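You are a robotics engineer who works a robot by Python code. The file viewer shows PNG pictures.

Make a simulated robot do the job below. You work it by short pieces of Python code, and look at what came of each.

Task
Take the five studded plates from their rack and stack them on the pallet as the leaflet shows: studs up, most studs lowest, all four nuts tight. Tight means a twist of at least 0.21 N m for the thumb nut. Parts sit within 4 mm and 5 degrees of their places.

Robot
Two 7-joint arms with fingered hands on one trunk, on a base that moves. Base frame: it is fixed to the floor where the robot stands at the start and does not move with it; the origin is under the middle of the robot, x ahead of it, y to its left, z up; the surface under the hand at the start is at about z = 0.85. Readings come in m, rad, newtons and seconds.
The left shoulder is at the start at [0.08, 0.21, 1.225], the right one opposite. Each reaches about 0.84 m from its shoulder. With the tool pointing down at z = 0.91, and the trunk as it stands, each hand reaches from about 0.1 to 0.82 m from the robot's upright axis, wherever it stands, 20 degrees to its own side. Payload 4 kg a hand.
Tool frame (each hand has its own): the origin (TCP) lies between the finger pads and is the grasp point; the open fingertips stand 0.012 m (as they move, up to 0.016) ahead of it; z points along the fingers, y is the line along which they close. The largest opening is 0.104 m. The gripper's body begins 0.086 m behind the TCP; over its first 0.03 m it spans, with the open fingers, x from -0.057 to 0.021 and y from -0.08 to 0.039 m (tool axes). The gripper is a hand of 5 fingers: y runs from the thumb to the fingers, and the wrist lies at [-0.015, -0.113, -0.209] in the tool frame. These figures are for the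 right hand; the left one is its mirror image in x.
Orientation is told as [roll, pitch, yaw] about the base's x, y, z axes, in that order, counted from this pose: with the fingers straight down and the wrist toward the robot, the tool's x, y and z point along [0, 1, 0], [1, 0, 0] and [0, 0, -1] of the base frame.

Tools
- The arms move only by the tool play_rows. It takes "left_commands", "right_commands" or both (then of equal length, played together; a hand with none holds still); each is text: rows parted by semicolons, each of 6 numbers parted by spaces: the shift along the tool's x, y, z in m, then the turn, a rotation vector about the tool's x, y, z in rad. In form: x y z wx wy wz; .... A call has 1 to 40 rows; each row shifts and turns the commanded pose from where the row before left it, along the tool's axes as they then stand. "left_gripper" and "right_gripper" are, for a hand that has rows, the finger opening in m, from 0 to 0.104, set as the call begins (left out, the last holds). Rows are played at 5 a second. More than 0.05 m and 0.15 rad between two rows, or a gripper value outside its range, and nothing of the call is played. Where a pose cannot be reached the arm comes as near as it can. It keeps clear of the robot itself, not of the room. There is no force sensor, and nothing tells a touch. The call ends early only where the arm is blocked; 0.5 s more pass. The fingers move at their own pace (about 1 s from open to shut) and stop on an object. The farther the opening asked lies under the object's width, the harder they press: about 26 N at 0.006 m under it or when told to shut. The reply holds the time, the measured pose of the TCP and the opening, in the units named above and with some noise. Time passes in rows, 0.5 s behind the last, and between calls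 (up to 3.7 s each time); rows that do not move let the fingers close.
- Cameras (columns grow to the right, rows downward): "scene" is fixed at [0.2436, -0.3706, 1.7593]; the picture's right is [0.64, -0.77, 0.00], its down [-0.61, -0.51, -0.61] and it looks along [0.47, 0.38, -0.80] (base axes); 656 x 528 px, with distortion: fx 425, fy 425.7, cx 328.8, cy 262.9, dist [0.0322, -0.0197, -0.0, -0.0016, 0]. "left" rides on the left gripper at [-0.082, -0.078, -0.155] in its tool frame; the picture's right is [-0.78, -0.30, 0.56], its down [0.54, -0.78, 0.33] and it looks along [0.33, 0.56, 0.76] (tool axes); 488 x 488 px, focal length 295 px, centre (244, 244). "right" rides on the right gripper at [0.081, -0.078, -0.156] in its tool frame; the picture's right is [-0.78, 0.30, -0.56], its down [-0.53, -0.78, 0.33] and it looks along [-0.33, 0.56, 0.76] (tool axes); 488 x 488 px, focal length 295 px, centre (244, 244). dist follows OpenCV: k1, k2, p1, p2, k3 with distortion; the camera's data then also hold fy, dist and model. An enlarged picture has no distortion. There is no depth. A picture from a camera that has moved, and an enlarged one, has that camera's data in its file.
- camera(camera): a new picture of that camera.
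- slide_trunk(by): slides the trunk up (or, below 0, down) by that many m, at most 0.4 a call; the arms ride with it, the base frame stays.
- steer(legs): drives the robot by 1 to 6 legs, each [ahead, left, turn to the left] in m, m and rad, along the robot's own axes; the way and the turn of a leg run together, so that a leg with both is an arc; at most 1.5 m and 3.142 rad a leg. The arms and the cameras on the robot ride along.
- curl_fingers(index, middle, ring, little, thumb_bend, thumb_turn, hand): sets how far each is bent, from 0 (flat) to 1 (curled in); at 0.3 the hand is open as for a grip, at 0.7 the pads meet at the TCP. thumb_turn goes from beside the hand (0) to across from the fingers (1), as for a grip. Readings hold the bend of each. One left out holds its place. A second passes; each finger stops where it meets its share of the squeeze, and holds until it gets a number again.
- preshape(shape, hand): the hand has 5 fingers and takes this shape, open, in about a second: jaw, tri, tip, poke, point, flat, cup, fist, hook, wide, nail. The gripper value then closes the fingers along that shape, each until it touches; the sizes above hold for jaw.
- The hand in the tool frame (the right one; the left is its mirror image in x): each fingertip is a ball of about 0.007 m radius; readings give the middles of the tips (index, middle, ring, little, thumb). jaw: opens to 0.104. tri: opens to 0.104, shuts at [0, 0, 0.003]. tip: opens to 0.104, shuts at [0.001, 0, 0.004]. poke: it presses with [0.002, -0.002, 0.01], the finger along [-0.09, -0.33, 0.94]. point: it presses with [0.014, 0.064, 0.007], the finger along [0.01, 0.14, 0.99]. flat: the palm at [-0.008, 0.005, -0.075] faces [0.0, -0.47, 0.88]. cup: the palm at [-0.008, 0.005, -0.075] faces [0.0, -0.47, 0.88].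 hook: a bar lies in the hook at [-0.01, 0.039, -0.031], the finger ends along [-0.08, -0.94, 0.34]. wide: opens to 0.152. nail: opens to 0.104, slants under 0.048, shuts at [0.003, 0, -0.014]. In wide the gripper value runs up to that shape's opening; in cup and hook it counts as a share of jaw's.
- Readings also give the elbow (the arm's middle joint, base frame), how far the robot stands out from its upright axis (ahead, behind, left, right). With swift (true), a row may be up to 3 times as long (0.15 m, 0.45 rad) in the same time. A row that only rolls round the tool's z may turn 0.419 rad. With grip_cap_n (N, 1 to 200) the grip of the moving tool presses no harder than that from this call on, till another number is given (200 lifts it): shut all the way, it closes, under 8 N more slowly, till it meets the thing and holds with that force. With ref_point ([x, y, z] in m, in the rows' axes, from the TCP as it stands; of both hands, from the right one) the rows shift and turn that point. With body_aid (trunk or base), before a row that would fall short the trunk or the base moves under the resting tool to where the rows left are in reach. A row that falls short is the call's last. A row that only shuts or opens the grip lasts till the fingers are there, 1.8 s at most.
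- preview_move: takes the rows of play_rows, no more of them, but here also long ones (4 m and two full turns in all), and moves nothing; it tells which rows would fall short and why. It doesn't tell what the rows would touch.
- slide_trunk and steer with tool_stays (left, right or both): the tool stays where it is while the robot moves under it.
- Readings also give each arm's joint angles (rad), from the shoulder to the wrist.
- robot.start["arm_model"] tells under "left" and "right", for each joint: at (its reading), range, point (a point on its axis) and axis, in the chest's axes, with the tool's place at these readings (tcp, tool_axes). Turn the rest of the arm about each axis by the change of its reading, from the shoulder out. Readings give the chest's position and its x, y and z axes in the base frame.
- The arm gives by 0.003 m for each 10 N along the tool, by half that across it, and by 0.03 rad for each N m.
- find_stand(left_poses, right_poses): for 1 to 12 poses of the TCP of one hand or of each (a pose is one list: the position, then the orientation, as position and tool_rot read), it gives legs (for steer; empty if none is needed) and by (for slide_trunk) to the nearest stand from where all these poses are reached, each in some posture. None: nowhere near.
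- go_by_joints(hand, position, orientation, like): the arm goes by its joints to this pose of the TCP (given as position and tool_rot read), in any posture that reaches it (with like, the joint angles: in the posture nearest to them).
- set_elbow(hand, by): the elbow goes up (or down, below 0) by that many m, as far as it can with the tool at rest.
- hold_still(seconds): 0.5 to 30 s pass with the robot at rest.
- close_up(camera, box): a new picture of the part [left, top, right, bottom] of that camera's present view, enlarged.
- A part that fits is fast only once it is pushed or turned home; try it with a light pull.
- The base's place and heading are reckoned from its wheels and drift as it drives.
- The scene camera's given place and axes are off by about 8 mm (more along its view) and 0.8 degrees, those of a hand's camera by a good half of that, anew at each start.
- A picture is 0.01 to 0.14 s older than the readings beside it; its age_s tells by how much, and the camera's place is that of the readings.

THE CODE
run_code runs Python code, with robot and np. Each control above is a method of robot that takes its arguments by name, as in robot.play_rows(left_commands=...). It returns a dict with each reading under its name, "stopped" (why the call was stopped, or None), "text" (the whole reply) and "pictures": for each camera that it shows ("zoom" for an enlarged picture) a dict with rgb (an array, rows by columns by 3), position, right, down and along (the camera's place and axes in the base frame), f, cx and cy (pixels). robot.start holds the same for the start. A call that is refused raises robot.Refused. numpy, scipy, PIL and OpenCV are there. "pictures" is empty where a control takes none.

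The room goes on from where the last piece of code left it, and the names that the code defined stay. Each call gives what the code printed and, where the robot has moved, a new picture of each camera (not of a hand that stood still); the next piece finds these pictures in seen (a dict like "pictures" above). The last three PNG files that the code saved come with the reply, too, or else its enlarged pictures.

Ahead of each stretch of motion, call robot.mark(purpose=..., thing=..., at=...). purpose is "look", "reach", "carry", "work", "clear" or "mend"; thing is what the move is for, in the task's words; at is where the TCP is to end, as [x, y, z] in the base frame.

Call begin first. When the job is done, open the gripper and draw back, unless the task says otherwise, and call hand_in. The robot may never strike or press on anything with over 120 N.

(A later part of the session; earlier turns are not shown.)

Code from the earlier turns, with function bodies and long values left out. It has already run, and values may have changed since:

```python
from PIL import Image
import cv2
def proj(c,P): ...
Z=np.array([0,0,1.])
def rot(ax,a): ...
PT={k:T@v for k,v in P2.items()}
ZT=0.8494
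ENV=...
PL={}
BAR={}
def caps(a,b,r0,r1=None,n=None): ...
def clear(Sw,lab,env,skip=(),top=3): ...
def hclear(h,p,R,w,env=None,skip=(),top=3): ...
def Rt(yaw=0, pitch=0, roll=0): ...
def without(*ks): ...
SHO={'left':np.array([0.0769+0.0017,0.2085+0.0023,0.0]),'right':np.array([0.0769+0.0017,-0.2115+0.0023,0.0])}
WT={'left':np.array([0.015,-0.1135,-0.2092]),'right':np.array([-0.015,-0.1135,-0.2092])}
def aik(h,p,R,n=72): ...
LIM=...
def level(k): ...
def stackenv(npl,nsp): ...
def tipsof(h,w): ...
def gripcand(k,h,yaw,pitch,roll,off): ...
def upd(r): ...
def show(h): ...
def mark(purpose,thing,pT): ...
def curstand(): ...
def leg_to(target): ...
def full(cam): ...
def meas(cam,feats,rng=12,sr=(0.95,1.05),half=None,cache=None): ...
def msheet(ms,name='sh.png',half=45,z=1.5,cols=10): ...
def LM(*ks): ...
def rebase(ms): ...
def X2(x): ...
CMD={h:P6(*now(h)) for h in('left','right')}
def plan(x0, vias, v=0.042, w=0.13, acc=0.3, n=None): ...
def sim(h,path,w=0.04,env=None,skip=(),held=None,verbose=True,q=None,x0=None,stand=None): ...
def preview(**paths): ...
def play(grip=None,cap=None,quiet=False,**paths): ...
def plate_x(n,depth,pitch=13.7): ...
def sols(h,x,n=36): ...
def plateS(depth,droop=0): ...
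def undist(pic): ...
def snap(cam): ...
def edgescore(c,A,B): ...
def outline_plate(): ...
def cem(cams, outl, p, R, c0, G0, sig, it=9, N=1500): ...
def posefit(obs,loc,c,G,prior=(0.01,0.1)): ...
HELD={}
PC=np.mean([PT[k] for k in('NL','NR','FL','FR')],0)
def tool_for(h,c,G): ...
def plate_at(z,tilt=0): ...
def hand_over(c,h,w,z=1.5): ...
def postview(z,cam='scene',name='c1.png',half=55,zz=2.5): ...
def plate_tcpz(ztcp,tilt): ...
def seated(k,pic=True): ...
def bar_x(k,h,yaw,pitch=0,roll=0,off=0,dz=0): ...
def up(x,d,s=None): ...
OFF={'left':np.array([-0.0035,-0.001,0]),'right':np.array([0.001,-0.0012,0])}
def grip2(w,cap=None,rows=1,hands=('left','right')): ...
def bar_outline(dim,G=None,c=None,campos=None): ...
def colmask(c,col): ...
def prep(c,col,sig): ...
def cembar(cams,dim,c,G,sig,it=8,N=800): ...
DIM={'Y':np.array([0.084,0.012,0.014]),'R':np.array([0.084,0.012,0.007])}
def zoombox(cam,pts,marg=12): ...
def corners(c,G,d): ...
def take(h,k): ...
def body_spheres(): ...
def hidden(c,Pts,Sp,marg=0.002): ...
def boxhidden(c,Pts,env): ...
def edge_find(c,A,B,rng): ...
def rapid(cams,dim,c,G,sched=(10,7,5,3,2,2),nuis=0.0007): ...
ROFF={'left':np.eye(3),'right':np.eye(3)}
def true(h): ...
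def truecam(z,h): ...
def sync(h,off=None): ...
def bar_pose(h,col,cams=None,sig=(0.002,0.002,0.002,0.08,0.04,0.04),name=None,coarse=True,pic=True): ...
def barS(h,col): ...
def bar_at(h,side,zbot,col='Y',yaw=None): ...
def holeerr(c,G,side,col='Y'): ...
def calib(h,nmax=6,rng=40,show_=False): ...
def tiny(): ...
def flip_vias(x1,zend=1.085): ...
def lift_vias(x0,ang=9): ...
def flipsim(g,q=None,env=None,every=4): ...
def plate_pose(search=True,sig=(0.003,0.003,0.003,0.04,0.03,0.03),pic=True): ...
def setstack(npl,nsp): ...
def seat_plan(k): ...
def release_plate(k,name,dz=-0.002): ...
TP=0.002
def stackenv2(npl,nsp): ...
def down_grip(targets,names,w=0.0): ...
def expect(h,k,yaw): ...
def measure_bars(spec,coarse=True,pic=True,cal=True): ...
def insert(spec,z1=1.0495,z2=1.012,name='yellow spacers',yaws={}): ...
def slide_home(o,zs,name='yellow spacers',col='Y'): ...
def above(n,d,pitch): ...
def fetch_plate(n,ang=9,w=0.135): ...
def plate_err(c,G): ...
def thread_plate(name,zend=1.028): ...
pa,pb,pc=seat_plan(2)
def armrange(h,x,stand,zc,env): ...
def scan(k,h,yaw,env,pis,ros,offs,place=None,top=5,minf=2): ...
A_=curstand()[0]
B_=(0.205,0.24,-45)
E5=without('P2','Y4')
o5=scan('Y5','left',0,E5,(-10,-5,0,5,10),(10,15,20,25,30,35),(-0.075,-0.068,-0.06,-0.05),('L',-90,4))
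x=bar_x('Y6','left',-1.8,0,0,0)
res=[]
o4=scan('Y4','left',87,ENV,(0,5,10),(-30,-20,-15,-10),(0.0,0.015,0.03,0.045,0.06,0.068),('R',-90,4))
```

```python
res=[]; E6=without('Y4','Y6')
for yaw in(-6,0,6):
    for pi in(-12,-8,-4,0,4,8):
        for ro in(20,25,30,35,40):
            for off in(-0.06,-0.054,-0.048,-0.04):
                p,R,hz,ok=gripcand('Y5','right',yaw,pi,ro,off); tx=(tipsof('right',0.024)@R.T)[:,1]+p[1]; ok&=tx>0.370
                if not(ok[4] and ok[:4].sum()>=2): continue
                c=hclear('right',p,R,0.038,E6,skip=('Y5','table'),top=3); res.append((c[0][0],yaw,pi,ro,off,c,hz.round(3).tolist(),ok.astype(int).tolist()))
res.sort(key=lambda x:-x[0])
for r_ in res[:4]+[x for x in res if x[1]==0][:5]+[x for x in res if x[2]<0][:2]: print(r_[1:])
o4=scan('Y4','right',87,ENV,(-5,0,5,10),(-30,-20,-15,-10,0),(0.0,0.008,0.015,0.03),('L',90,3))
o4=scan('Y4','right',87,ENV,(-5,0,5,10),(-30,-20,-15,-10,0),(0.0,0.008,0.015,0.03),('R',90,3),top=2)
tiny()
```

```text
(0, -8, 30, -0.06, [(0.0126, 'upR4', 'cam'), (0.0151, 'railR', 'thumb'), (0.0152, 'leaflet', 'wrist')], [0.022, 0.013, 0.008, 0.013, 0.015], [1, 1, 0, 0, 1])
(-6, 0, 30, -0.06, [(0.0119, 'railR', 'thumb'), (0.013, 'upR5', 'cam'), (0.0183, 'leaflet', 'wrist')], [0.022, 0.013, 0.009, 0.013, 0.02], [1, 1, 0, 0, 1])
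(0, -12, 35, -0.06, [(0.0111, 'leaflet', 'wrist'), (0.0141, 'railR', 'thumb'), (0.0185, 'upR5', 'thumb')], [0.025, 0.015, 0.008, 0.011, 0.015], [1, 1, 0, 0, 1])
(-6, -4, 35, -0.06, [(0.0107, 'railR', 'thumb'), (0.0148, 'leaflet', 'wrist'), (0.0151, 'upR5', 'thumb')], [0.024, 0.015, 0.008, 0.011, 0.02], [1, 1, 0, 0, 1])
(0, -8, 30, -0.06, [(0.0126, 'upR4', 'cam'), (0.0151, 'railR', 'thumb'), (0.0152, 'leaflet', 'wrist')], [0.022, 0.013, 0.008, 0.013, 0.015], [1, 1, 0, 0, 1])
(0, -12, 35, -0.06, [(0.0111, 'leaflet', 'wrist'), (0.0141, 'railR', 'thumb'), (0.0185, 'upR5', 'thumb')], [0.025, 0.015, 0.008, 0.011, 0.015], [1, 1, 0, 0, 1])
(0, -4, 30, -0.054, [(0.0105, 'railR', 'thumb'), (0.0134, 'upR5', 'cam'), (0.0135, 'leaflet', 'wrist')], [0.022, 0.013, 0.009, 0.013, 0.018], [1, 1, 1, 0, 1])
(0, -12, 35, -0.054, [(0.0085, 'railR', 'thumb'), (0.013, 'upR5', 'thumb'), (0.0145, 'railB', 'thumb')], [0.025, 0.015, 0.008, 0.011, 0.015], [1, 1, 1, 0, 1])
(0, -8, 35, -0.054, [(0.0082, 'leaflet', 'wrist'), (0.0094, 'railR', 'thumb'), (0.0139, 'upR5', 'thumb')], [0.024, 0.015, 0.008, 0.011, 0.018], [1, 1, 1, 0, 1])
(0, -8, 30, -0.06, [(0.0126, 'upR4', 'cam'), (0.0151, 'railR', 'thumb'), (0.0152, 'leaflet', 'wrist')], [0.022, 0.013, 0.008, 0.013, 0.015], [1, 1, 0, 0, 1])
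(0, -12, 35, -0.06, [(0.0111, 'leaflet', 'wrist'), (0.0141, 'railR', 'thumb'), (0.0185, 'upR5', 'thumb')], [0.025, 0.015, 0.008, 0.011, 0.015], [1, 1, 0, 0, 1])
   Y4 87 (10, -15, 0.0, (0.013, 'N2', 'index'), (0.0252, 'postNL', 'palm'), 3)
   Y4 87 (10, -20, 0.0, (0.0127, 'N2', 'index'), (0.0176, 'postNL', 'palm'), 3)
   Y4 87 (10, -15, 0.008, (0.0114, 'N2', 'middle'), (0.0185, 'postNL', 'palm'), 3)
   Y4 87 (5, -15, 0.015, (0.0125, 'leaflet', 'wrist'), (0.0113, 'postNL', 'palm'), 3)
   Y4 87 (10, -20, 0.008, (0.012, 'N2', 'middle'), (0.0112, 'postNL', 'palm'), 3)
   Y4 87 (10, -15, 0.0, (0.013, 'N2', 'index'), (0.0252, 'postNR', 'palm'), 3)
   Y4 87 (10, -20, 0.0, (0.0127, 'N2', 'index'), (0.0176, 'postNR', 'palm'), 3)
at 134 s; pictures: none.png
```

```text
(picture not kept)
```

```python
g5=bar_x('Y5','right',0,-6,30,-0.056); g4=bar_x('Y4','right',87,10,-15,0.0); g6=bar_x('Y6','right',-1.8,0,0,0.011)
plL=np.array([0.6303,0.2917,1.075,93,10,-15]); plR=np.array([0.62,0.0415,1.075,94,0,0])
for sd in[(0.195,0.27,20),(0.197,0.27,30),(0.203,0.27,40),(0.205,0.33,45),(0.205,0.22,45)]:
    print(sd)
    for nm,x,env in[('Y5',g5,E6),('Y4',g4,ENV),('Y6',g6,ENV),('L',plL,ENV),('R',plR,ENV),('Rlo',up(plR,-0.1),ENV)]:
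        print('  ',nm,[(zc,armrange('right',x,sd,zc,env)) for zc in(1.22,1.3,1.42)])
tiny()
```

```text
(0.195, 0.27, 20)
   Y5 [(1.22, None), (1.3, None), (1.42, None)]
   Y4 [(1.22, None), (1.3, None), (1.42, None)]
   Y6 [(1.22, (0.457, 0.84, (-0.0441, 'postNR'), (0.1254, 'postFR'))), (1.3, (0.488, 0.91, (-0.0323, 'postNR'), (0.1254, 'postFR'))), (1.42, (0.554, 0.63, (0.0518, 'postNR'), (0.1254, 'postFR')))]
   L [(1.22, (0.285, 0.55, (-0.0039, 'postNR'), (0.2194, 'postNL'))), (1.3, (0.275, 0.51, (-0.0071, 'postNR'), (0.2194, 'postNL'))), (1.42, (0.301, 0.61, (0.1129, 'postNR'), (0.2194, 'postNL')))]
   R [(1.22, (0.353, 0.18, (0.1843, 'postNR'), (0.2232, 'postFR'))), (1.3, (0.348, 0.17, (0.174, 'postNR'), (0.2232, 'postFR'))), (1.42, (0.373, 0.34, (0.154, 'postNR'), (0.2232, 'postFR')))]
   Rlo [(1.22, (0.349, 0.2, (0.1155, 'postNR'), (0.1394, 'postFR'))), (1.3, (0.366, 0.36, (0.1064, 'postNR'), (0.1394, 'postFR'))), (1.42, (0.42, 0.45, (0.0788, 'postNR'), (0.1394, 'postFR')))]
(0.197, 0.27, 30)
   Y5 [(1.22, None), (1.3, None), (1.42, None)]
   Y4 [(1.22, (0.581, 0.35, (0.0314, 'postFL'), (0.0468, 'leaflet'))), (1.3, None), (1.42, None)]
   Y6 [(1.22, (0.449, 0.77, (-0.05, 'postNR'), (0.1254, 'postFR'))), (1.3, (0.481, 0.86, (-0.0338, 'postNR'), (0.1254, 'postFR'))), (1.42, (0.547, 0.69, (0.043, 'postNR'), (0.1254, 'postFR')))]
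   L [(1.22, (0.249, 0.41, (0.0005, 'postNR'), (0.2151, 'postNR'))), (1.3, (0.237, 0.37, (-0.019, 'postNR'), (0.2194, 'postNL'))), (1.42, (0.267, 0.48, (0.1172, 'postNR'), (0.2194, 'postNL')))]
   R [(1.22, (0.344, 0.01, (0.1462, 'postNR'), (0.2106, 'postNR'))), (1.3, (0.338, 0.18, (0.1817, 'postNR'), (0.2232, 'postFR'))), (1.42, (0.364, 0.32, (0.1678, 'postNR'), (0.2232, 'postFR')))]
   Rlo [(1.22, (0.34, 0.24, (0.0936, 'postNR'), (0.1394, 'postFR'))), (1.3, (0.357, 0.32, (0.0861, 'postNR'), (0.1394, 'postFR'))), (1.42, (0.412, 0.37, (0.0845, 'postNR'), (0.1394, 'postFR')))]
(0.203, 0.27, 40)
   Y5 [(1.22, (0.582, 0.34, (-0.0201, 'postFL'), (0.0269, 'leaflet'))), (1.3, None), (1.42, None)]
   Y4 [(1.22, (0.55, 0.67, (-0.0092, 'postFL'), (0.0468, 'leaflet'))), (1.3, (0.574, 0.44, (0.0391, 'postFL'), (0.0468, 'leaflet'))), (1.42, None)]
   Y6 [(1.22, (0.449, 0.74, (-0.0417, 'postNR'), (0.1134, 'postNR'))), (1.3, (0.48, 0.8, (-0.0411, 'postNR'), (0.1254, 'postFR'))), (1.42, (0.546, 0.69, (0.04, 'postNR'), (0.1254, 'postFR')))]
   L [(1.22, (0.214, 0.29, (0.0033, 'postNR'), (0.2084, 'postNL'))), (1.3, (0.2, 0.24, (-0.0196, 'postNR'), (0.2194, 'postNL'))), (1.42, (0.235, 0.36, (0.1288, 'postNR'), (0.2194, 'postNL')))]
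   R [(1.22, (0.343, 0.02, (0.2088, 'postNR'), (0.2088, 'postNR'))), (1.3, (0.337, 0.15, (0.1563, 'postNR'), (0.2232, 'postFR'))), (1.42, (0.363, 0.37, (0.1854, 'postNR'), (0.2232, 'postFR')))]
   Rlo [(1.22, (0.339, 0.18, (0.0993, 'postNR'), (0.1394, 'postFR'))), (1.3, (0.356, 0.37, (0.0972, 'postNR'), (0.1394, 'postFR'))), (1.42, (0.411, 0.39, (0.0948, 'postNR'), (0.1394, 'postFR')))]
(0.205, 0.33, 45)
   Y5 [(1.22, (0.56, 0.57, (-0.0385, 'postFL'), (0.0269, 'leaflet'))), (1.3, (0.592, 0.18, (0.0095, 'postFL'), (0.0269, 'leaflet'))), (1.42, None)]
   Y4 [(1.22, (0.535, 0.72, (-0.0409, 'postFL'), (0.0468, 'leaflet'))), (1.3, (0.56, 0.58, (0.0103, 'postFL'), (0.0468, 'leaflet'))), (1.42, None)]
   Y6 [(1.22, (0.495, 0.75, (-0.0372, 'postNR'), (0.0855, 'postFR'))), (1.3, (0.524, 0.69, (-0.0313, 'postNR'), (0.0886, 'postFR'))), (1.42, (0.585, 0.29, (0.0669, 'postNR'), (0.1148, 'postFR')))]
   L [(1.22, (0.199, 0.12, (-0.0152, 'postNR'), (0.1791, 'postNL'))), (1.3, (0.183, 0.18, (0.0414, 'postNR'), (0.2194, 'postNL'))), (1.42, (0.221, 0.31, (0.1389, 'postNL'), (0.2194, 'postNL')))]
   R [(1.22, (0.393, 0.06, (0.1786, 'postNL'), (0.1786, 'postNL'))), (1.3, (0.388, 0.16, (0.2211, 'postFR'), (0.2232, 'postFR'))), (1.42, (0.41, 0.34, (0.1757, 'postNR'), (0.2232, 'postFR')))]
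   Rlo [(1.22, (0.389, 0.23, (0.1275, 'postFR'), (0.1394, 'postFR'))), (1.3, (0.404, 0.33, (0.1073, 'postNR'), (0.1394, 'postFR'))), (1.42, (0.453, 0.37, (0.0876, 'postNR'), (0.1394, 'postFR')))]
(0.205, 0.22, 45)
   Y5 [(1.22, (0.58, 0.37, (-0.0151, 'postFL'), (0.0269, 'leaflet'))), (1.3, None), (1.42, None)]
   Y4 [(1.22, (0.544, 0.71, (-0.0059, 'postFL'), (0.0468, 'leaflet'))), (1.3, (0.569, 0.49, (0.0422, 'postFL'), (0.0468, 'leaflet'))), (1.42, None)]
   Y6 [(1.22, (0.421, 0.71, (-0.0499, 'pl2'), (0.1254, 'postFR'))), (1.3, (0.454, 0.78, (-0.0408, 'postNR'), (0.1254, 'postFR'))), (1.42, (0.524, 0.86, (0.0311, 'postNR'), (0.1254, 'postFR')))]
   L [(1.22, (0.216, 0.29, (0.0076, 'postFR'), (0.1896, 'postNR'))), (1.3, (0.201, 0.24, (-0.0288, 'postNR'), (0.2194, 'postNL'))), (1.42, (0.236, 0.36, (0.1096, 'postNR'), (0.2194, 'postNL')))]
   R [(1.22, None), (1.3, (0.307, 0.19, (0.1585, 'postNR'), (0.2232, 'postFR'))), (1.42, (0.336, 0.38, (0.1559, 'postNR'), (0.2232, 'postFR')))]
   Rlo [(1.22, (0.309, 0.19, (0.1056, 'postNR'), (0.1394, 'postFR'))), (1.3, (0.328, 0.38, (0.1044, 'postNR'), (0.1394, 'postFR'))), (1.42, (0.387, 0.37, (0.0798, 'postNR'), (0.1394, 'postFR')))]
at 134 s; pictures: none.png
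```

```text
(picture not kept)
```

```python
D_=(0.204,0.28,45); E_=(0.205,0.26,-8)
for pi,ro,off in[(-6,30,-0.056),(-8,30,-0.06),(-8,35,-0.056),(-12,35,-0.06)]:
    g=bar_x('Y5','right',0,pi,ro,off); print(pi,ro,off,hclear('right',*X2(g),0.038,E6,skip=('Y5','table')))
    for side,v in(('L',0.2917),('R',0.0415)):
        x=np.r_[np.array([PC[0],v,g[2]-ZT+level(2)+TP])+Rt(90)[:,0]*off,90,pi,ro]
        print('   ',side,hclear('right',*X2(x),0.038,skip=('pl2','sp1'+side)),[(zc,armrange('right',up(x,0.1),D_,zc,ENV)) for zc in(1.27,)])
    print('    pick',[(zc,armrange('right',g,D_,zc,E6)) for zc in(1.22,1.25,1.28)])
for side,v in(('L',0.2917),('R',0.0415)):
    x=np.r_[PC[0],v,1.075,93,10,-15]; print('Y4',side,[(zc,armrange('right',x,D_,zc,ENV)) for zc in(1.25,1.28,1.32)])
print('Y4 pick',[(zc,armrange('right',g4,D_,zc,ENV)) for zc in(1.25,1.28,1.32)])
print('E: Y6',armrange('right',g6,E_,1.42,ENV),'P1',armrange('left',plate_x(1,0.052,7),E_,1.42,ENV),'Y2',armrange('left',[0.572,0.383,0.868,-90,0,25],E_,1.42,ENV)); tiny()
```

```text
-6 30 -0.056 [(0.0119, 'railR', 'thumb'), (0.013, 'upR4', 'cam'), (0.0151, 'leaflet', 'wrist')]
    L [(0.002, 'postFL', 'palm'), (0.032, 'P2', 'ring'), (0.0327, 'pl1', 'ring')] [(1.27, (0.392, 0.26, (-0.0166, 'postNR'), (0.2002, 'postFR')))]
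    R [(0.002, 'postFR', 'palm'), (0.0319, 'pl1', 'ring'), (0.0362, 'sp0R', 'ring')] [(1.27, (0.481, 0.08, (0.2072, 'postFR'), (0.2095, 'postFR')))]
    pick [(1.22, (0.568, 0.51, (-0.0385, 'postFL'), (0.0269, 'leaflet'))), (1.25, (0.578, 0.39, (-0.0219, 'postFL'), (0.0269, 'leaflet'))), (1.28, (0.59, 0.22, (0.0047, 'postFL'), (0.0269, 'leaflet')))]
-8 30 -0.06 [(0.0126, 'upR4', 'cam'), (0.0151, 'railR', 'thumb'), (0.0152, 'leaflet', 'wrist')]
    L [(0.0049, 'postFL', 'palm'), (0.0327, 'P2', 'ring'), (0.0329, 'pl1', 'ring')] [(1.27, (0.395, 0.28, (-0.0163, 'postNR'), (0.1939, 'postFR')))]
    R [(0.0049, 'postFR', 'palm'), (0.0321, 'pl1', 'ring'), (0.0364, 'sp0R', 'ring')] [(1.27, (0.487, 0.09, (0.2059, 'postFR'), (0.21, 'postFR')))]
    pick [(1.22, (0.563, 0.55, (-0.0412, 'postFL'), (0.0287, 'leaflet'))), (1.25, (0.574, 0.44, (-0.0308, 'postFL'), (0.0287, 'leaflet'))), (1.28, (0.586, 0.29, (-0.0059, 'postFL'), (0.0287, 'leaflet')))]
-8 35 -0.056 [(0.0065, 'leaflet', 'wrist'), (0.0112, 'railR', 'thumb'), (0.0157, 'upR5', 'thumb')]
    L [(0.0067, 'postFL', 'palm'), (0.0328, 'pl1', 'ring'), (0.0329, 'P2', 'ring')] [(1.27, (0.405, 0.29, (-0.0137, 'postNR'), (0.1916, 'postFR')))]
    R [(0.0067, 'postFR', 'palm'), (0.032, 'pl1', 'ring'), (0.0362, 'sp0R', 'ring')] [(1.27, (0.495, 0.1, (0.2056, 'postFR'), (0.2072, 'postFR')))]
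    pick [(1.22, (0.564, 0.54, (-0.0407, 'postFL'), (0.0202, 'leaflet'))), (1.25, (0.575, 0.42, (-0.0288, 'postFL'), (0.0202, 'leaflet'))), (1.28, (0.588, 0.26, (-0.0031, 'postFL'), (0.0202, 'leaflet')))]
-12 35 -0.06 [(0.0111, 'leaflet', 'wrist'), (0.0141, 'railR', 'thumb'), (0.0185, 'upR5', 'thumb')]
    L [(0.0103, 'postFL', 'palm'), (0.0331, 'pl1', 'ring'), (0.0352, 'P2', 'middle')] [(1.27, (0.405, 0.27, (-0.0128, 'postNR'), (0.1776, 'postFR')))]
    R [(0.0103, 'postFR', 'palm'), (0.0323, 'pl1', 'ring'), (0.0366, 'sp0R', 'ring')] [(1.27, (0.502, 0.05, (0.2049, 'postFR'), (0.2062, 'postFR')))]
    pick [(1.22, (0.556, 0.62, (-0.0449, 'postFL'), (0.0268, 'leaflet'))), (1.25, (0.568, 0.5, (-0.0417, 'postFL'), (0.0268, 'leaflet'))), (1.28, (0.581, 0.35, (-0.0192, 'postFL'), (0.0268, 'leaflet')))]
Y4 L [(1.25, (0.191, 0.2, (0.0074, 'postNR'), (0.2186, 'postNL'))), (1.28, (0.186, 0.18, (-0.0341, 'postNR'), (0.2194, 'postNL'))), (1.32, (0.186, 0.19, (0.0247, 'postNR'), (0.2194, 'postNL')))]
Y4 R [(1.25, (0.293, 0.07, (0.2053, 'postNL'), (0.2176, 'postNL'))), (1.28, (0.29, 0.16, (0.1489, 'postNR'), (0.2192, 'postNR'))), (1.32, (0.29, 0.24, (0.1367, 'postNR'), (0.2192, 'postNR')))]
Y4 pick [(1.25, (0.545, 0.7, (-0.01, 'postFL'), (0.0468, 'leaflet'))), (1.28, (0.555, 0.62, (0.0086, 'postFL'), (0.0468, 'leaflet'))), (1.32, (0.57, 0.48, (0.0367, 'postFL'), (0.0468, 'leaflet')))]
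E: Y6 (0.595, 0.11, (0.1048, 'postNR'), (0.1249, 'postFR')) P1 (0.539, 0.75, (0.1154, 'P2'), (0.1383, 'P2')) Y2 (0.403, 0.83, (0.0608, 'upR0'), (0.0626, 'upR0'))
at 134 s; pictures: none.png
```

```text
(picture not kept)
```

```python
OFF['left']=np.array([-0.002,0,0]); sync('left'); sync('right')
paL=plan(CMD['left'],[[0.52,0.18,1.075,-160,55,0],[0.62,0.24,1.11,-95,15,0],[0.64,0.38,1.15,-25,3,0]])
paR=plan(CMD['right'],[[0.52,-0.16,1.16,17,5,-5]],n=len(paL))
qL=sim('left',paL,0.04); qR=sim('right',paR,0.04); preview(left=paL,right=paR)
def virt(x,stand,zc):
    sd,z0=curstand(); a=np.radians(sd[2]-stand[2]); p=rot(Z,a)@(np.array(x[:3])-[stand[0],stand[1],0])+[sd[0],sd[1],z0-zc]
    return np.r_[p,x[3]+np.degrees(a),x[4],x[5]]
g5=bar_x('Y5','right',0,-8,30,-0.059)
for zc in(1.285,1.31):
    hov4=np.r_[PC[0],0.0415,1.075,95,10,-15]; hov5=np.r_[PC[0]+0.059,0.2917,1.075,93,-8,30]
    seq=[up(g4,0.15),g4,up(g4,0.15),[0.8,0.15,1.1,90,10,-15],hov4,up(hov4,-0.1),hov4,[0.85,0.2,1.08,40,0,10],up(g5,0.1)+[-0.03,0,0,0,0,0],g5,up(g5,0.1)+[-0.03,-0.05,0,0,0,0],[0.85,0.28,1.08,70,-8,30],hov5,up(hov5,-0.1)]
    print(zc,end=' '); preview(left=[paL[len(paL)//2],paL[-1]],right=[paR[-1],paR[-1]]+[virt(x,D_,zc) for x in seq][:9])
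    print(zc,end=' '); preview(left=[paL[len(paL)//2],paL[-1]],right=[paR[-1],paR[-1]]+[virt(x,D_,zc) for x in seq][7:])
tiny()
```

```text
left 29 rows; ikerr 0.0001 margins [0.27, 1.03, 0.87, 0.25, 2.01, 0.0, 0.98] 
  q [-0.77, 1.14, 1.7, 2.32, -0.57, -1.72, -1.43] elbow [0.44 0.17 1.3 ] 
   [(0.0359, 'pl2', 'index', 1), (0.0519, 'pl1', 'index', 1), (0.0748, 'postFL', 'ring', 22), (0.0759, 'pl0', 'middle', 1)]
right 29 rows; ikerr 0.0002 margins [0.46, 1.05, 0.89, 0.72, 1.65, 0.7, 2.73] 
  q [1.19, 1.12, -1.35, 1.79, 1.22, -1.3, -0.27] elbow [ 0.14 -0.22  1.28] 
   [(0.1591, 'postNR', 'index', 1), (0.1642, 'pl2', 'index', 1), (0.1705, 'sp1R', 'index', 1), (0.1785, 'table', 'middle', 1)]
preview: every row is in reach
1.285 preview: right hand would fall short: row 7, 8, 9, 10 (row 7: joint 1, 6 at its end (1 is at the shoulder); short by 0.126 m and 0.052 rad; another posture of the arm reaches the last pose; with body_aid the robot looks for a place from which the rows are in reach)
1.285 preview: every row is in reach
1.31 preview: right hand would fall short: row 7, 8, 9, 10 (row 7: joint 1, 6 at its end (1 is at the shoulder); short by 0.126 m and 0.052 rad; another posture of the arm reaches the last pose; with body_aid the robot looks for a place from which the rows are in reach)
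1.31 preview: every row is in reach
at 134 s; pictures: scene, none.png
```

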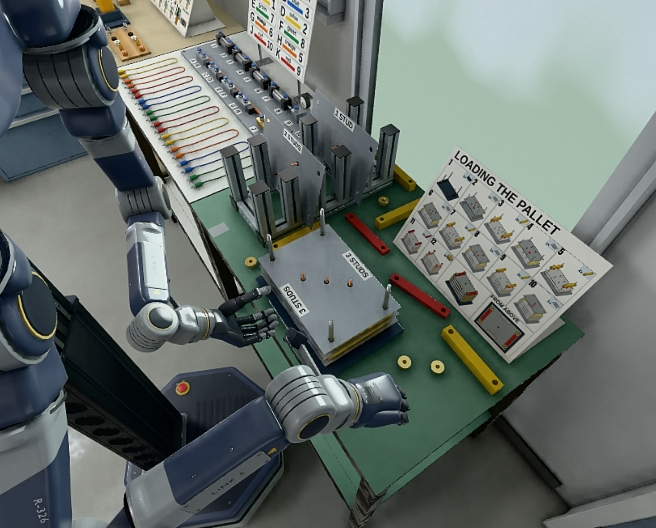

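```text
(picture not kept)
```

```python
paL=plan(CMD['left'],[CMD['left']+[-0.055,0.02,0.01,0,0,0]]); paR=plan(CMD['right'],[[0.52,-0.16,1.20,-40,-5,15]])
print(hclear('right',*X2(g5),0.038,skip=('Y5','table')))
hov5=np.r_[PC[0]+0.059,0.2917,1.075,93,-8,30]
seq=[[0.95,0.33,1.15,0,-8,30],up(g5,0.2),g5,up(g5,0.26),[0.95,0.31,1.13,70,-8,30],hov5,up(hov5,-0.1),hov5,up(g4,0.15),g4,up(g4,0.15)]
ok=preview(left=[paL[-1]],right=[paR[-1]]+[virt(x,D_,1.285) for x in seq])
if ok and preview(left=paL,right=paR):
    mark('reach','yellow spacer',g5); r=play(left=paL,right=paR)
    print(leg_to(D_)); r=upd(robot.steer(legs=[leg_to(D_)])); print([l for l in r['text'].split('\n') if not l.startswith(('left_','right_'))]); print(curstand())
```

```text
[(0.0116, 'upR4', 'cam'), (0.0142, 'railR', 'thumb'), (0.016, 'leaflet', 'wrist')]
preview: every row is in reach
preview: every row is in reach
["left joints allow a turn about the tool's z of: [0.349, -2.269]", "right joints allow a turn about the tool's z of: [0.698, -3.84]"]
left t 137.1 [0.4326 0.1899 1.0045] [177.19  88.81  -0.01] w 0.0776 q [-1.69, -0.02, 0.05, 1.53, -0.84, -1.88, -1.23] elbow [0.37 0.45 1.12]
   err mm [ 2.4 -0.3 -1.2] deg [ 0.01 -0.    0.11]
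right t 137.1 [ 0.5225 -0.1576  1.2022] [-40.02  -4.68  14.85] w 0.0395 q [1.2, 0.8, -1.18, 2.1, 0.61, -1.5, 0.79] elbow [ 0.15 -0.16  1.21]
   err mm [2.5 2.4 2.2] deg [0.08 0.33 0.06]
[0.008855630714379217, 0.006558511370743997, 1.2228277802043381]
['time_s: 140.7', 'trunk travel left (down, up): [-0.795, 0.045]', 'robot x, y, heading: [0.2708, 0.201, 0.486]', 'stands out: [0.535, 0.27, 0.285, 0.489]', 'chest position: [0.2734, 0.2051, 1.4189]', 'chest axes: [[0.8858, 0.464, -0.0014], [-0.464, 0.8858, 0.0013], [0.0018, -0.0005, 1.0]]']
((np.float64(0.204167054591922), np.float64(0.27573350520467216), np.float64(43.86395187717838)), 1.4189)
at 141 s; pictures: scene, right, left
```

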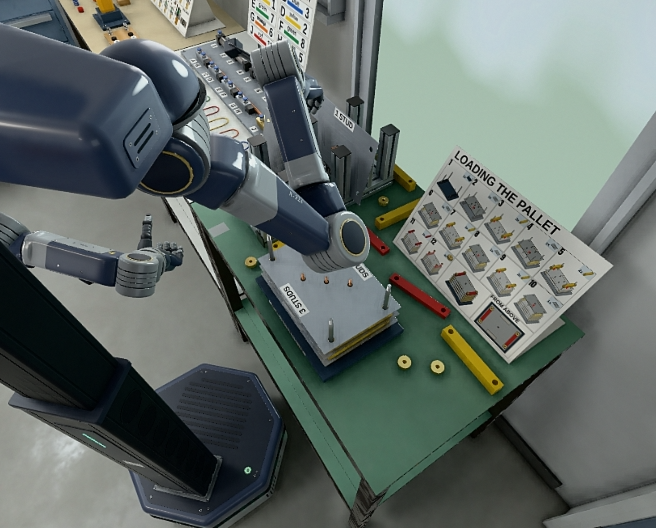

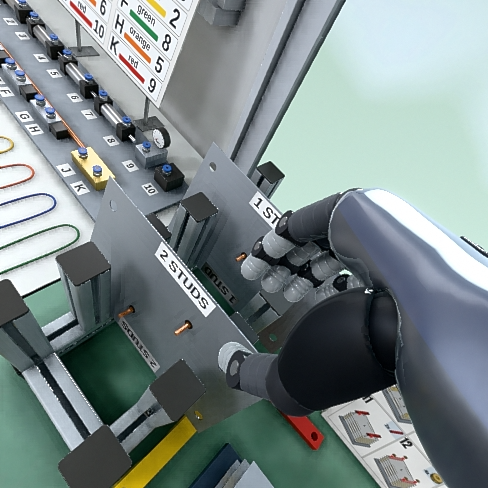

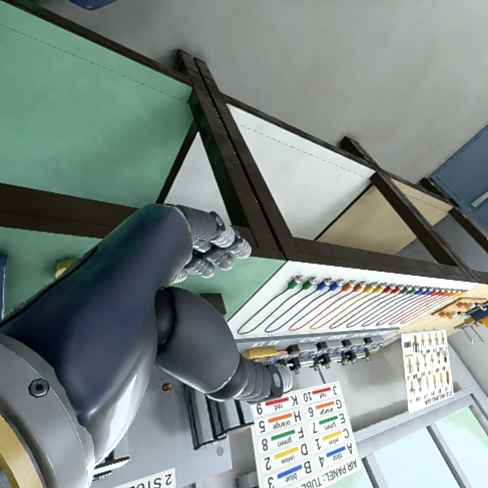

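```python
ims=[]
for cam in ('scene','right','left'):
    c=full(cam); im=c['rgb']; Image.fromarray(cv2.resize(im,None,fx=1.5,fy=1.5,interpolation=cv2.INTER_CUBIC)).save(f'f_{cam}.png')
print(curstand()); show('left'); show('right')
```

```text
Traceback (most recent call last):
  File "code100", line 3, in <module>
    c=full(cam); im=c['rgb']; Image.fromarray(cv2.resize(im,None,fx=1.5,fy=1.5,interpolation=cv2.INTER_CUBIC)).save(f'f_{cam}.png')
                    ~^^^^^^^
KeyError: 'rgb'
at 141 s; pictures: none, as the robot has not moved
```

```python
for cam in ('scene','right','left'):
    c=snap(cam); im=c['rgb']; Image.fromarray(cv2.resize(im,None,fx=1.5,fy=1.5,interpolation=cv2.INTER_CUBIC)).save(f'f_{cam}.png')
print(curstand()); show('left'); show('right')
```

```text
((np.float64(0.204167054591922), np.float64(0.27573350520467216), np.float64(43.86395187717838)), 1.4189)
left t 140.7 [0.365  0.4708 1.0049] [-113.87   88.81   -0.03] w 0.0776 q [-1.69, -0.02, 0.05, 1.53, -0.84, -1.88, -1.23] elbow [0.1  0.5  1.12]
right t 140.7 [0.721  0.4307 1.2021] [28.91 -4.68 14.91] w 0.0395 q [1.2, 0.8, -1.18, 2.1, 0.61, -1.5, 0.79] elbow [0.59 0.08 1.21]
at 141 s; pictures: f_scene.png, f_right.png, f_left.png
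```

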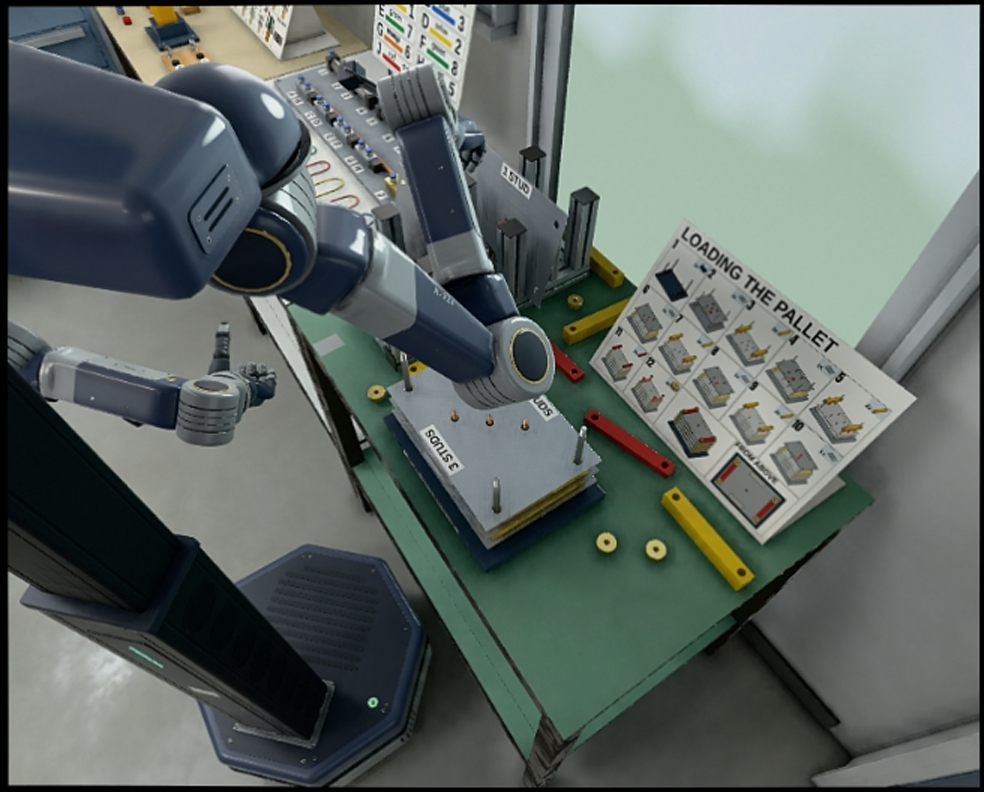

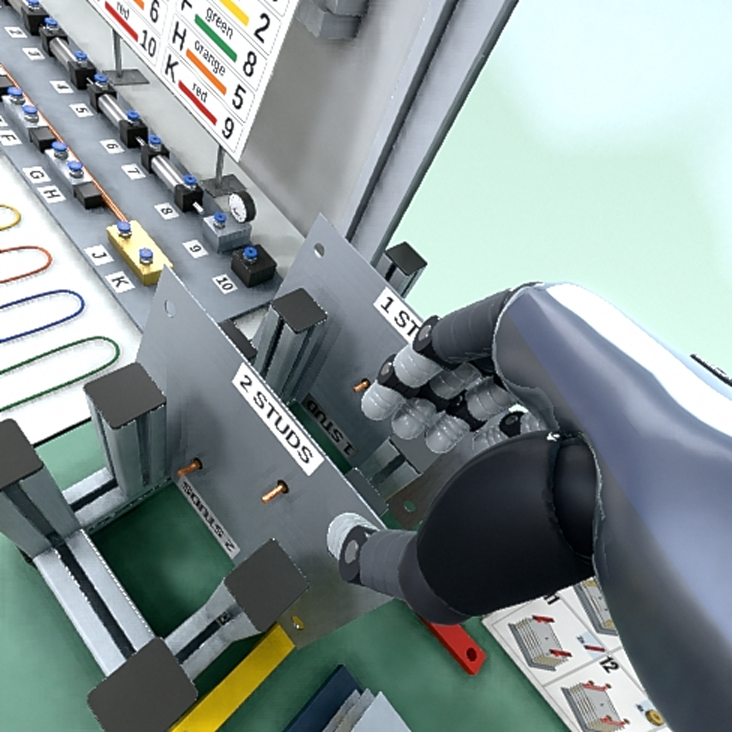

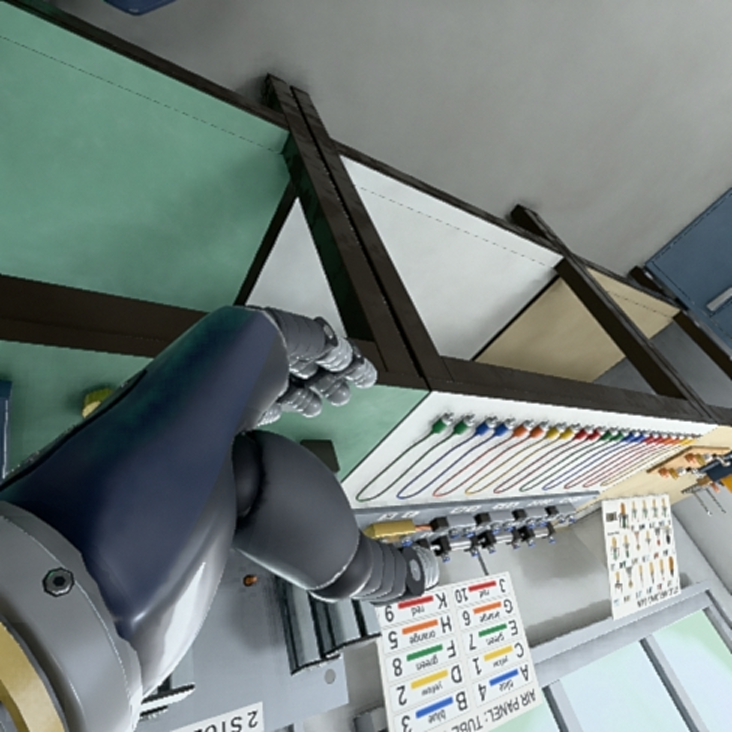

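```python
def platehole(n,sv,sz):
    c,Rp=PL[n]; return (c+Rp@np.array([0,0.125*sv,0.07*sz]),Rp[:,0],0.007)
for n in(2,1): print(n,platehole(n,-1,1)[0],PT[f'P{n}tr'],platehole(n,-1,-1)[0],PT[f'P{n}br'])
F={'P2tl':platehole(2,1,1),'P1tl':platehole(1,1,1),'P2br':platehole(2,-1,-1),'P1br':platehole(1,-1,-1)}
F.update(LM('R1b'))
m=meas('right',F,rng=70,sr=(0.92,1.08))
ml=meas('left',{'P2tl':platehole(2,1,1)},rng=70,sr=(0.92,1.08))
for mm in(m,ml):
    for k,o in mm.items(): print(k,(o['uv']-proj(o['c'],o['P'])).round(1),round(o['s'],2))
msheet([m,ml],half=70)
```

```text
2 [0.7543 0.3897 1.0548] [0.7536 0.3898 1.0549] [0.7211 0.3894 0.9188] [0.7205 0.3896 0.9182]
1 [0.9145 0.3914 1.0548] [0.9138 0.3914 1.055 ] [0.8813 0.3911 0.9188] [0.8805 0.3916 0.9187]
P2tl [ 52.9 -44.3] 0.19
P1tl [71.3 26.9] 0.36
P2br [49.7 25.1] 0.42
P1br [48.2 33.2] 0.37
R1b [40.4 39.8] 0.76
P2tl [-49.9  17.3] 0.39
at 141 s; pictures: sh.png
```

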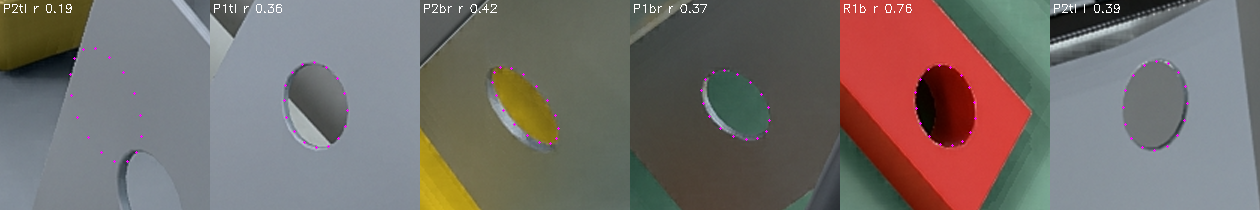

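```python
m.pop('P2tl')
for mm in(m,ml):
    for o in mm.values(): o['s']=0.5
rebase([m,ml])
m=meas('right',F,rng=25,sr=(0.95,1.05)); ml=meas('left',{'P2tl':platehole(2,1,1)},rng=25)
for mm in(m,ml):
    for k,o in mm.items(): print(k,(o['uv']-proj(o['c'],o['P'])).round(1),round(o['s'],2))
msheet([m,ml],half=70); print(curstand())
```

```text
rebase [-0.0008  0.0084  0.0227] rms 1.7415704825145668
P2tl [-3.1 -0.8] 0.29
P1tl [ 0.8 -2.9] 0.37
P2br [-2.3  3.1] 0.4
P1br [0.7 2.3] 0.36
R1b [ 1.2 -0.1] 0.73
P2tl [ 3.2 -2.4] 0.39
((np.float64(0.20179298053754932), np.float64(0.27513617826086517), np.float64(45.164825345346586)), 1.4189)
at 141 s; pictures: sh.png
```

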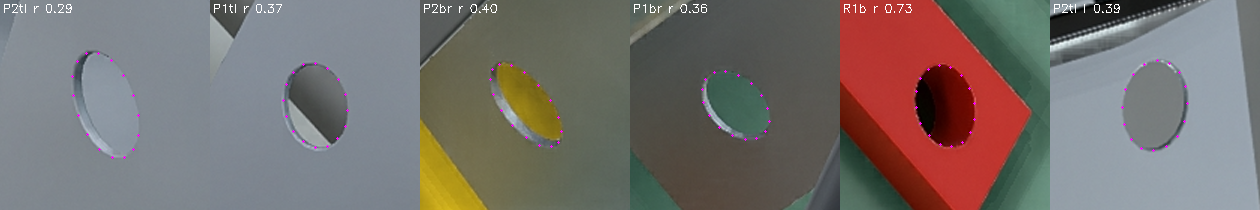

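```python
for h in('left','right'): OFF[h]=np.zeros(3); ROFF[h]=np.eye(3); print(sync(h))
g5=bar_x('Y5','right',0,-8,30,-0.059); print(g5)
sd,zc=curstand()
for dz in (0,0.03,0.06,0.1,0.15,0.2,0.25,0.3,0.35,0.4):
    x=up(g5,dz); print(dz,hclear('right',*X2(x),0.04,skip=('Y5','table')),armrange('right',x,sd,1.285,ENV),armrange('right',x,sd,1.419,ENV))
for k in ('upR4','upR5','railB','railR','leaflet','wall','P1'): print(k,ENV[k][0].round(3),ENV[k][2].round(3))
```

```text
[   0.3581    0.4738    1.0049 -112.5707   88.8087   -0.025 ]
[ 0.715   0.4418  1.2021 30.2149 -4.6843 14.9065]
[ 1.0693  0.3909  0.8693  0.     -8.     30.    ]
0 [(0.0116, 'upR4', 'cam'), (0.0137, 'railR', 'thumb'), (0.016, 'leaflet', 'wrist')] (0.591, 0.21, (0.004, 'postFL'), (0.0293, 'leaflet')) None
0.03 [(0.0141, 'railR', 'thumb'), (0.0182, 'upR5', 'thumb'), (0.0201, 'railB', 'thumb')] (0.578, 0.39, (0.0023, 'postFL'), (0.0418, 'leaflet')) None
0.06 [(0.0182, 'upR5', 'thumb'), (0.0241, 'P1', 'cam'), (0.0287, 'wall', 'middle')] (0.567, 0.51, (0.0074, 'postFL'), (0.0485, 'P1')) None
0.1 [(0.0182, 'upR5', 'thumb'), (0.0287, 'wall', 'middle'), (0.0422, 'P1', 'wrist')] (0.554, 0.63, (0.0165, 'postFL'), (0.0583, 'P1')) None
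0.15 [(0.0182, 'upR5', 'thumb'), (0.0287, 'wall', 'middle'), (0.0515, 'leaflet', 'palm')] (0.542, 0.73, (0.0316, 'postFL'), (0.0877, 'P1')) (0.584, 0.32, (0.0877, 'P1'), (0.0877, 'P1'))
0.2 [(0.0236, 'upR5', 'thumb'), (0.0287, 'wall', 'middle'), (0.0565, 'leaflet', 'palm')] (0.535, 0.78, (0.0469, 'postFL'), (0.1254, 'leaflet')) (0.565, 0.53, (0.1254, 'leaflet'), (0.1254, 'leaflet'))
0.25 [(0.0287, 'wall', 'middle'), (0.0647, 'upR5', 'thumb'), (0.0808, 'leaflet', 'palm')] (0.532, 0.8, (0.0581, 'postFL'), (0.1623, 'leaflet')) (0.55, 0.66, (0.1495, 'P2'), (0.1623, 'leaflet'))
0.3 [(0.0287, 'wall', 'middle'), (0.1128, 'upR5', 'thumb'), (0.1172, 'leaflet', 'palm')] (0.533, 0.79, (0.0791, 'postFL'), (0.1792, 'wall')) (0.539, 0.75, (0.1589, 'postFL'), (0.1792, 'wall'))
0.35 [(0.0287, 'wall', 'middle'), (0.1467, 'leaflet', 'little'), (0.162, 'upR5', 'thumb')] (0.54, 0.75, (0.1091, 'postFL'), (0.1792, 'wall')) (0.533, 0.79, (0.1722, 'postFL'), (0.1792, 'wall'))
0.4 [(0.0287, 'wall', 'middle'), (0.1825, 'leaflet', 'little'), (0.2089, 'P1', 'thumb')] (0.55, 0.66, (0.1468, 'postFL'), (0.1792, 'wall')) (0.532, 0.8, (0.1792, 'wall'), (0.1792, 'wall'))
upR4 [0.932 0.437 0.948] [0.02  0.02  0.098]
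upR5 [1.012 0.438 0.948] [0.02  0.02  0.098]
railB [1.013 0.515 0.869] [0.021 0.095 0.02 ]
railR [0.812 0.434 0.869] [0.223 0.021 0.02 ]
leaflet [0.979 0.028 0.978] [0.151 0.211 0.011]
wall [1.225 0.5   1.   ] [0.075 1.5   1.   ]
P1 [0.897 0.516 0.987] [0.001 0.143 0.1  ]
at 141 s; pictures: none, as the robot has not moved
```

```python
xa=up(g5,0.31)
pa=plan(CMD['right'],[np.r_[0.93,0.40,1.205,12,-6.5,24],xa])
q1=sim('right',pa,0.04); preview(right=pa)
xb=up(xa,-0.135); pb=plan(xb,[up(g5,0.06,0.7),up(g5,0.028,0.4),np.r_[g5,0.3]])
q2=sim('right',pb,0.04,q=q1,x0=xb,stand=(sd,1.284),skip=('Y5','table'))
print(LIM.round(2).tolist())
Q,E=sols('right',virt(g5,sd,1.284),24)
for q,e in zip(Q,E): print(q.round(2),(e-[0,0,0.135]).round(3))
```

```text
right 12 rows; ikerr 0.0002 margins [0.65, 1.03, 1.4, 0.5, 2.11, 0.51, 2.21] 
  q [0.89, 1.13, -0.83, 0.8, 0.75, -0.8, 0.67] elbow [0.67 0.14 1.28] 
   [(0.0287, 'wall', 'middle', 12), (0.1059, 'P1', 'ring', 6), (0.106, 'P2', 'ring', 1), (0.1178, 'postNR', 'arm', 1)]
preview: every row is in reach
right 10 rows; ikerr 0.0002 margins [0.97, 1.04, 1.73, 0.22, 1.76, 1.22, 2.34] 
  q [0.7, 1.02, -0.73, 0.25, 1.1, -0.35, 0.14] elbow [0.65 0.19 1.12] 
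   [(0.0116, 'upR4', 'cam', 10), (0.0137, 'railR', 'thumb', 8), (0.016, 'leaflet', 'wrist', 10), (0.0182, 'upR5', 'thumb', 1)]
[[-1.87, 1.87], [-1.15, 2.16], [-2.57, 2.57], [0.03, 2.57], [-2.86, 2.86], [-2.01, 2.01], [-3.0, 3.0]]
[ 0.69  1.22 -2.43  0.25  0.04  0.19  2.89] [0.692 0.198 1.194]
[ 0.74  1.13 -1.67  0.25 -1.13  0.24 -3.  ] [0.678 0.176 1.157]
[ 0.74  1.1  -1.4   0.25 -1.42  0.27 -2.96] [0.672 0.177 1.144]
[ 0.73  1.07 -1.14  0.25 -1.69  0.3  -2.96] [0.665 0.181 1.131]
[ 0.71  1.04 -0.87  0.25 -1.92  0.34 -2.98] [0.658 0.188 1.12 ]
[0.46 1.09 1.34 0.25 2.78 0.43 2.76] [0.649 0.286 1.141]
[0.46 1.12 1.6  0.25 2.58 0.41 2.69] [0.655 0.289 1.154]
[0.47 1.15 1.86 0.25 2.38 0.39 2.62] [0.662 0.289 1.167]
[0.48 1.18 2.11 0.25 2.18 0.37 2.56] [0.669 0.285 1.18 ]
[0.5  1.21 2.36 0.25 1.96 0.34 2.52] [0.676 0.277 1.191]
[ 0.72  1.19 -2.18  0.25  2.75 -0.19 -0.08] [0.689 0.187 1.183]
[ 0.73  1.16 -1.92  0.25  2.36 -0.21  0.06] [0.684 0.18  1.171]
[ 0.74  1.13 -1.67  0.25  2.01 -0.24  0.14] [0.678 0.176 1.157]
[ 0.74  1.1  -1.4   0.25  1.72 -0.27  0.18] [0.672 0.177 1.144]
[ 0.73  1.07 -1.14  0.25  1.46 -0.3   0.18] [0.665 0.181 1.131]
[ 0.71  1.04 -0.87  0.25  1.22 -0.34  0.16] [0.658 0.188 1.12 ]
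[ 0.68  1.02 -0.6   0.25  1.   -0.36  0.11] [0.651 0.199 1.112]
[ 0.64  1.   -0.32  0.25  0.79 -0.39  0.06] [0.646 0.212 1.106]
[ 0.61  0.99 -0.04  0.25  0.59 -0.41 -0.01] [0.642 0.226 1.104]
[ 0.57  1.    0.24  0.25  0.4  -0.43 -0.08] [0.64  0.241 1.105]
[ 0.53  1.01  0.52  0.25  0.21 -0.44 -0.15] [0.64  0.255 1.11 ]
[ 0.5   1.03  0.8   0.25  0.02 -0.44 -0.23] [0.641 0.268 1.118]
[ 0.48  1.06  1.07  0.25 -0.17 -0.44 -0.31] [0.645 0.278 1.128]
[ 0.46  1.09  1.34  0.25 -0.37 -0.43 -0.38] [0.649 0.286 1.141]
[ 0.46  1.12  1.6   0.25 -0.56 -0.41 -0.45] [0.655 0.289 1.154]
[ 0.47  1.15  1.86  0.25 -0.76 -0.39 -0.52] [0.662 0.289 1.167]
[ 0.48  1.18  2.11  0.25 -0.96 -0.37 -0.58] [0.669 0.285 1.18 ]
[ 0.5   1.21  2.36  0.25 -1.18 -0.34 -0.62] [0.676 0.277 1.191]
at 141 s; pictures: scene
```

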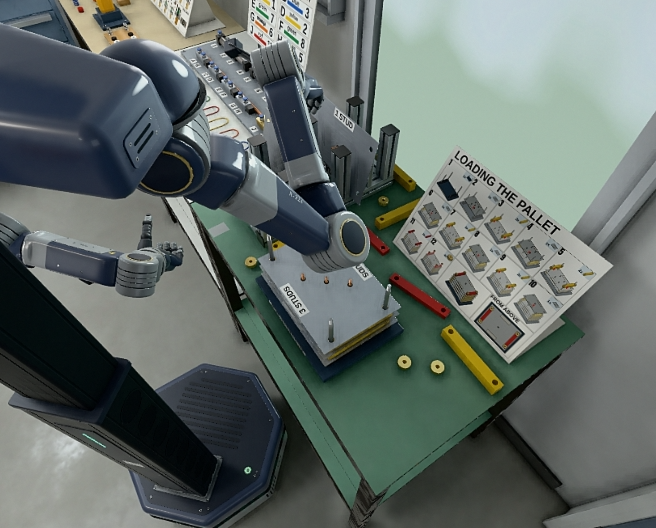

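```python
zc2=1.27
xb=up(xa,zc2-zc); pb=plan(xb,[up(g5,0.06,0.7),up(g5,0.028,0.4),np.r_[g5,0.3]])
q2=sim('right',pb,0.04,q=q1,x0=xb,stand=(sd,zc2),skip=('Y5','table'))
# held bar
p,R=X2(g5); c,G,_=BAR['Y5']; G=G if G[:,0]@R[:,0]>0 else G@np.diag([-1,-1,1]); Hsave=HELD['right']; HELD['right']=(R.T@(c-p),R.T@G)
xh=bar_at('right','L',1.058,yaw=90); xs=bar_at('right','L',level(2)+TP,yaw=90); print(xh,xs)
pc=plan(g5,[up(g5,0.03,0.35),up(g5,0.2,0.9),[1.03,0.385,1.135,6,-8,30],[0.86,0.33,1.135,55,-8,30],np.r_[up(xh,0.015),0.7],np.r_[xh,0.3]])
q3=sim('right',pc[2:],0.026,q=q2,x0=pc[1],stand=(sd,zc2),skip=('Y5','table'),held=barS('right','Y'))
q4=sim('right',plan(xh,[xs]),0.026,q=q3,x0=xh,stand=(sd,zc2),skip=('Y5','table'))
print(hclear('right',*X2(xs),0.04,top=5))
HELD['right']=Hsave
full_=list(pa[-1:])+list(pb)+list(pc)+[xs]
vp=[virt(x,sd,zc2) for x in list(pb)+list(pc)+[xs]]
preview(right=list(pa[::3])+vp)
```

```text
right 10 rows; ikerr 0.0002 margins [0.97, 1.04, 1.73, 0.31, 1.86, 1.22, 2.34] 
  q [0.74, 1.01, -0.78, 0.35, 1.0, -0.39, 0.28] elbow [0.65 0.18 1.1 ] 
   [(0.0116, 'upR4', 'cam', 10), (0.0137, 'railR', 'thumb', 8), (0.016, 'leaflet', 'wrist', 10), (0.0182, 'upR5', 'thumb', 1)]
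[ 0.6893  0.2918  1.0779 90.1021 -8.     30.    ] [ 0.6893  0.2918  0.9793 90.1021 -8.     30.    ]
right 24 rows; ikerr 0.0002 margins [0.47, 0.92, 1.71, 0.45, 1.12, 0.04, 2.3] 
  q [1.4, 0.86, -0.79, 1.57, 1.71, -1.96, -0.46] elbow [0.58 0.05 1.06] 
   [(-0.0305, 'postNR', 'arm', 24), (0.0124, 'postFL', 'held', 24), (0.0125, 'postNL', 'held', 24), (0.0178, 'railR', 'thumb', 1)]
right 6 rows; ikerr 0.0002 margins [0.4, 1.32, 1.66, 1.0, 1.17, 0.05, 2.27] 
  q [1.47, 0.67, -0.91, 1.48, 1.51, -1.9, -0.73] elbow [0.53 0.06 1.03] 
   [(-0.0445, 'postNR', 'arm', 3), (0.0016, 'pl2', 'ring', 6), (0.004, 'postFL', 'palm', 6), (0.0062, 'sp1L', 'ring', 6)]
[(0.004, 'postFL', 'palm'), (0.0059, 'pl2', 'ring'), (0.0118, 'sp1L', 'ring'), (0.0323, 'P2', 'ring'), (0.0332, 'pl1', 'ring')]
preview: every row is in reach
at 141 s; pictures: scene
```

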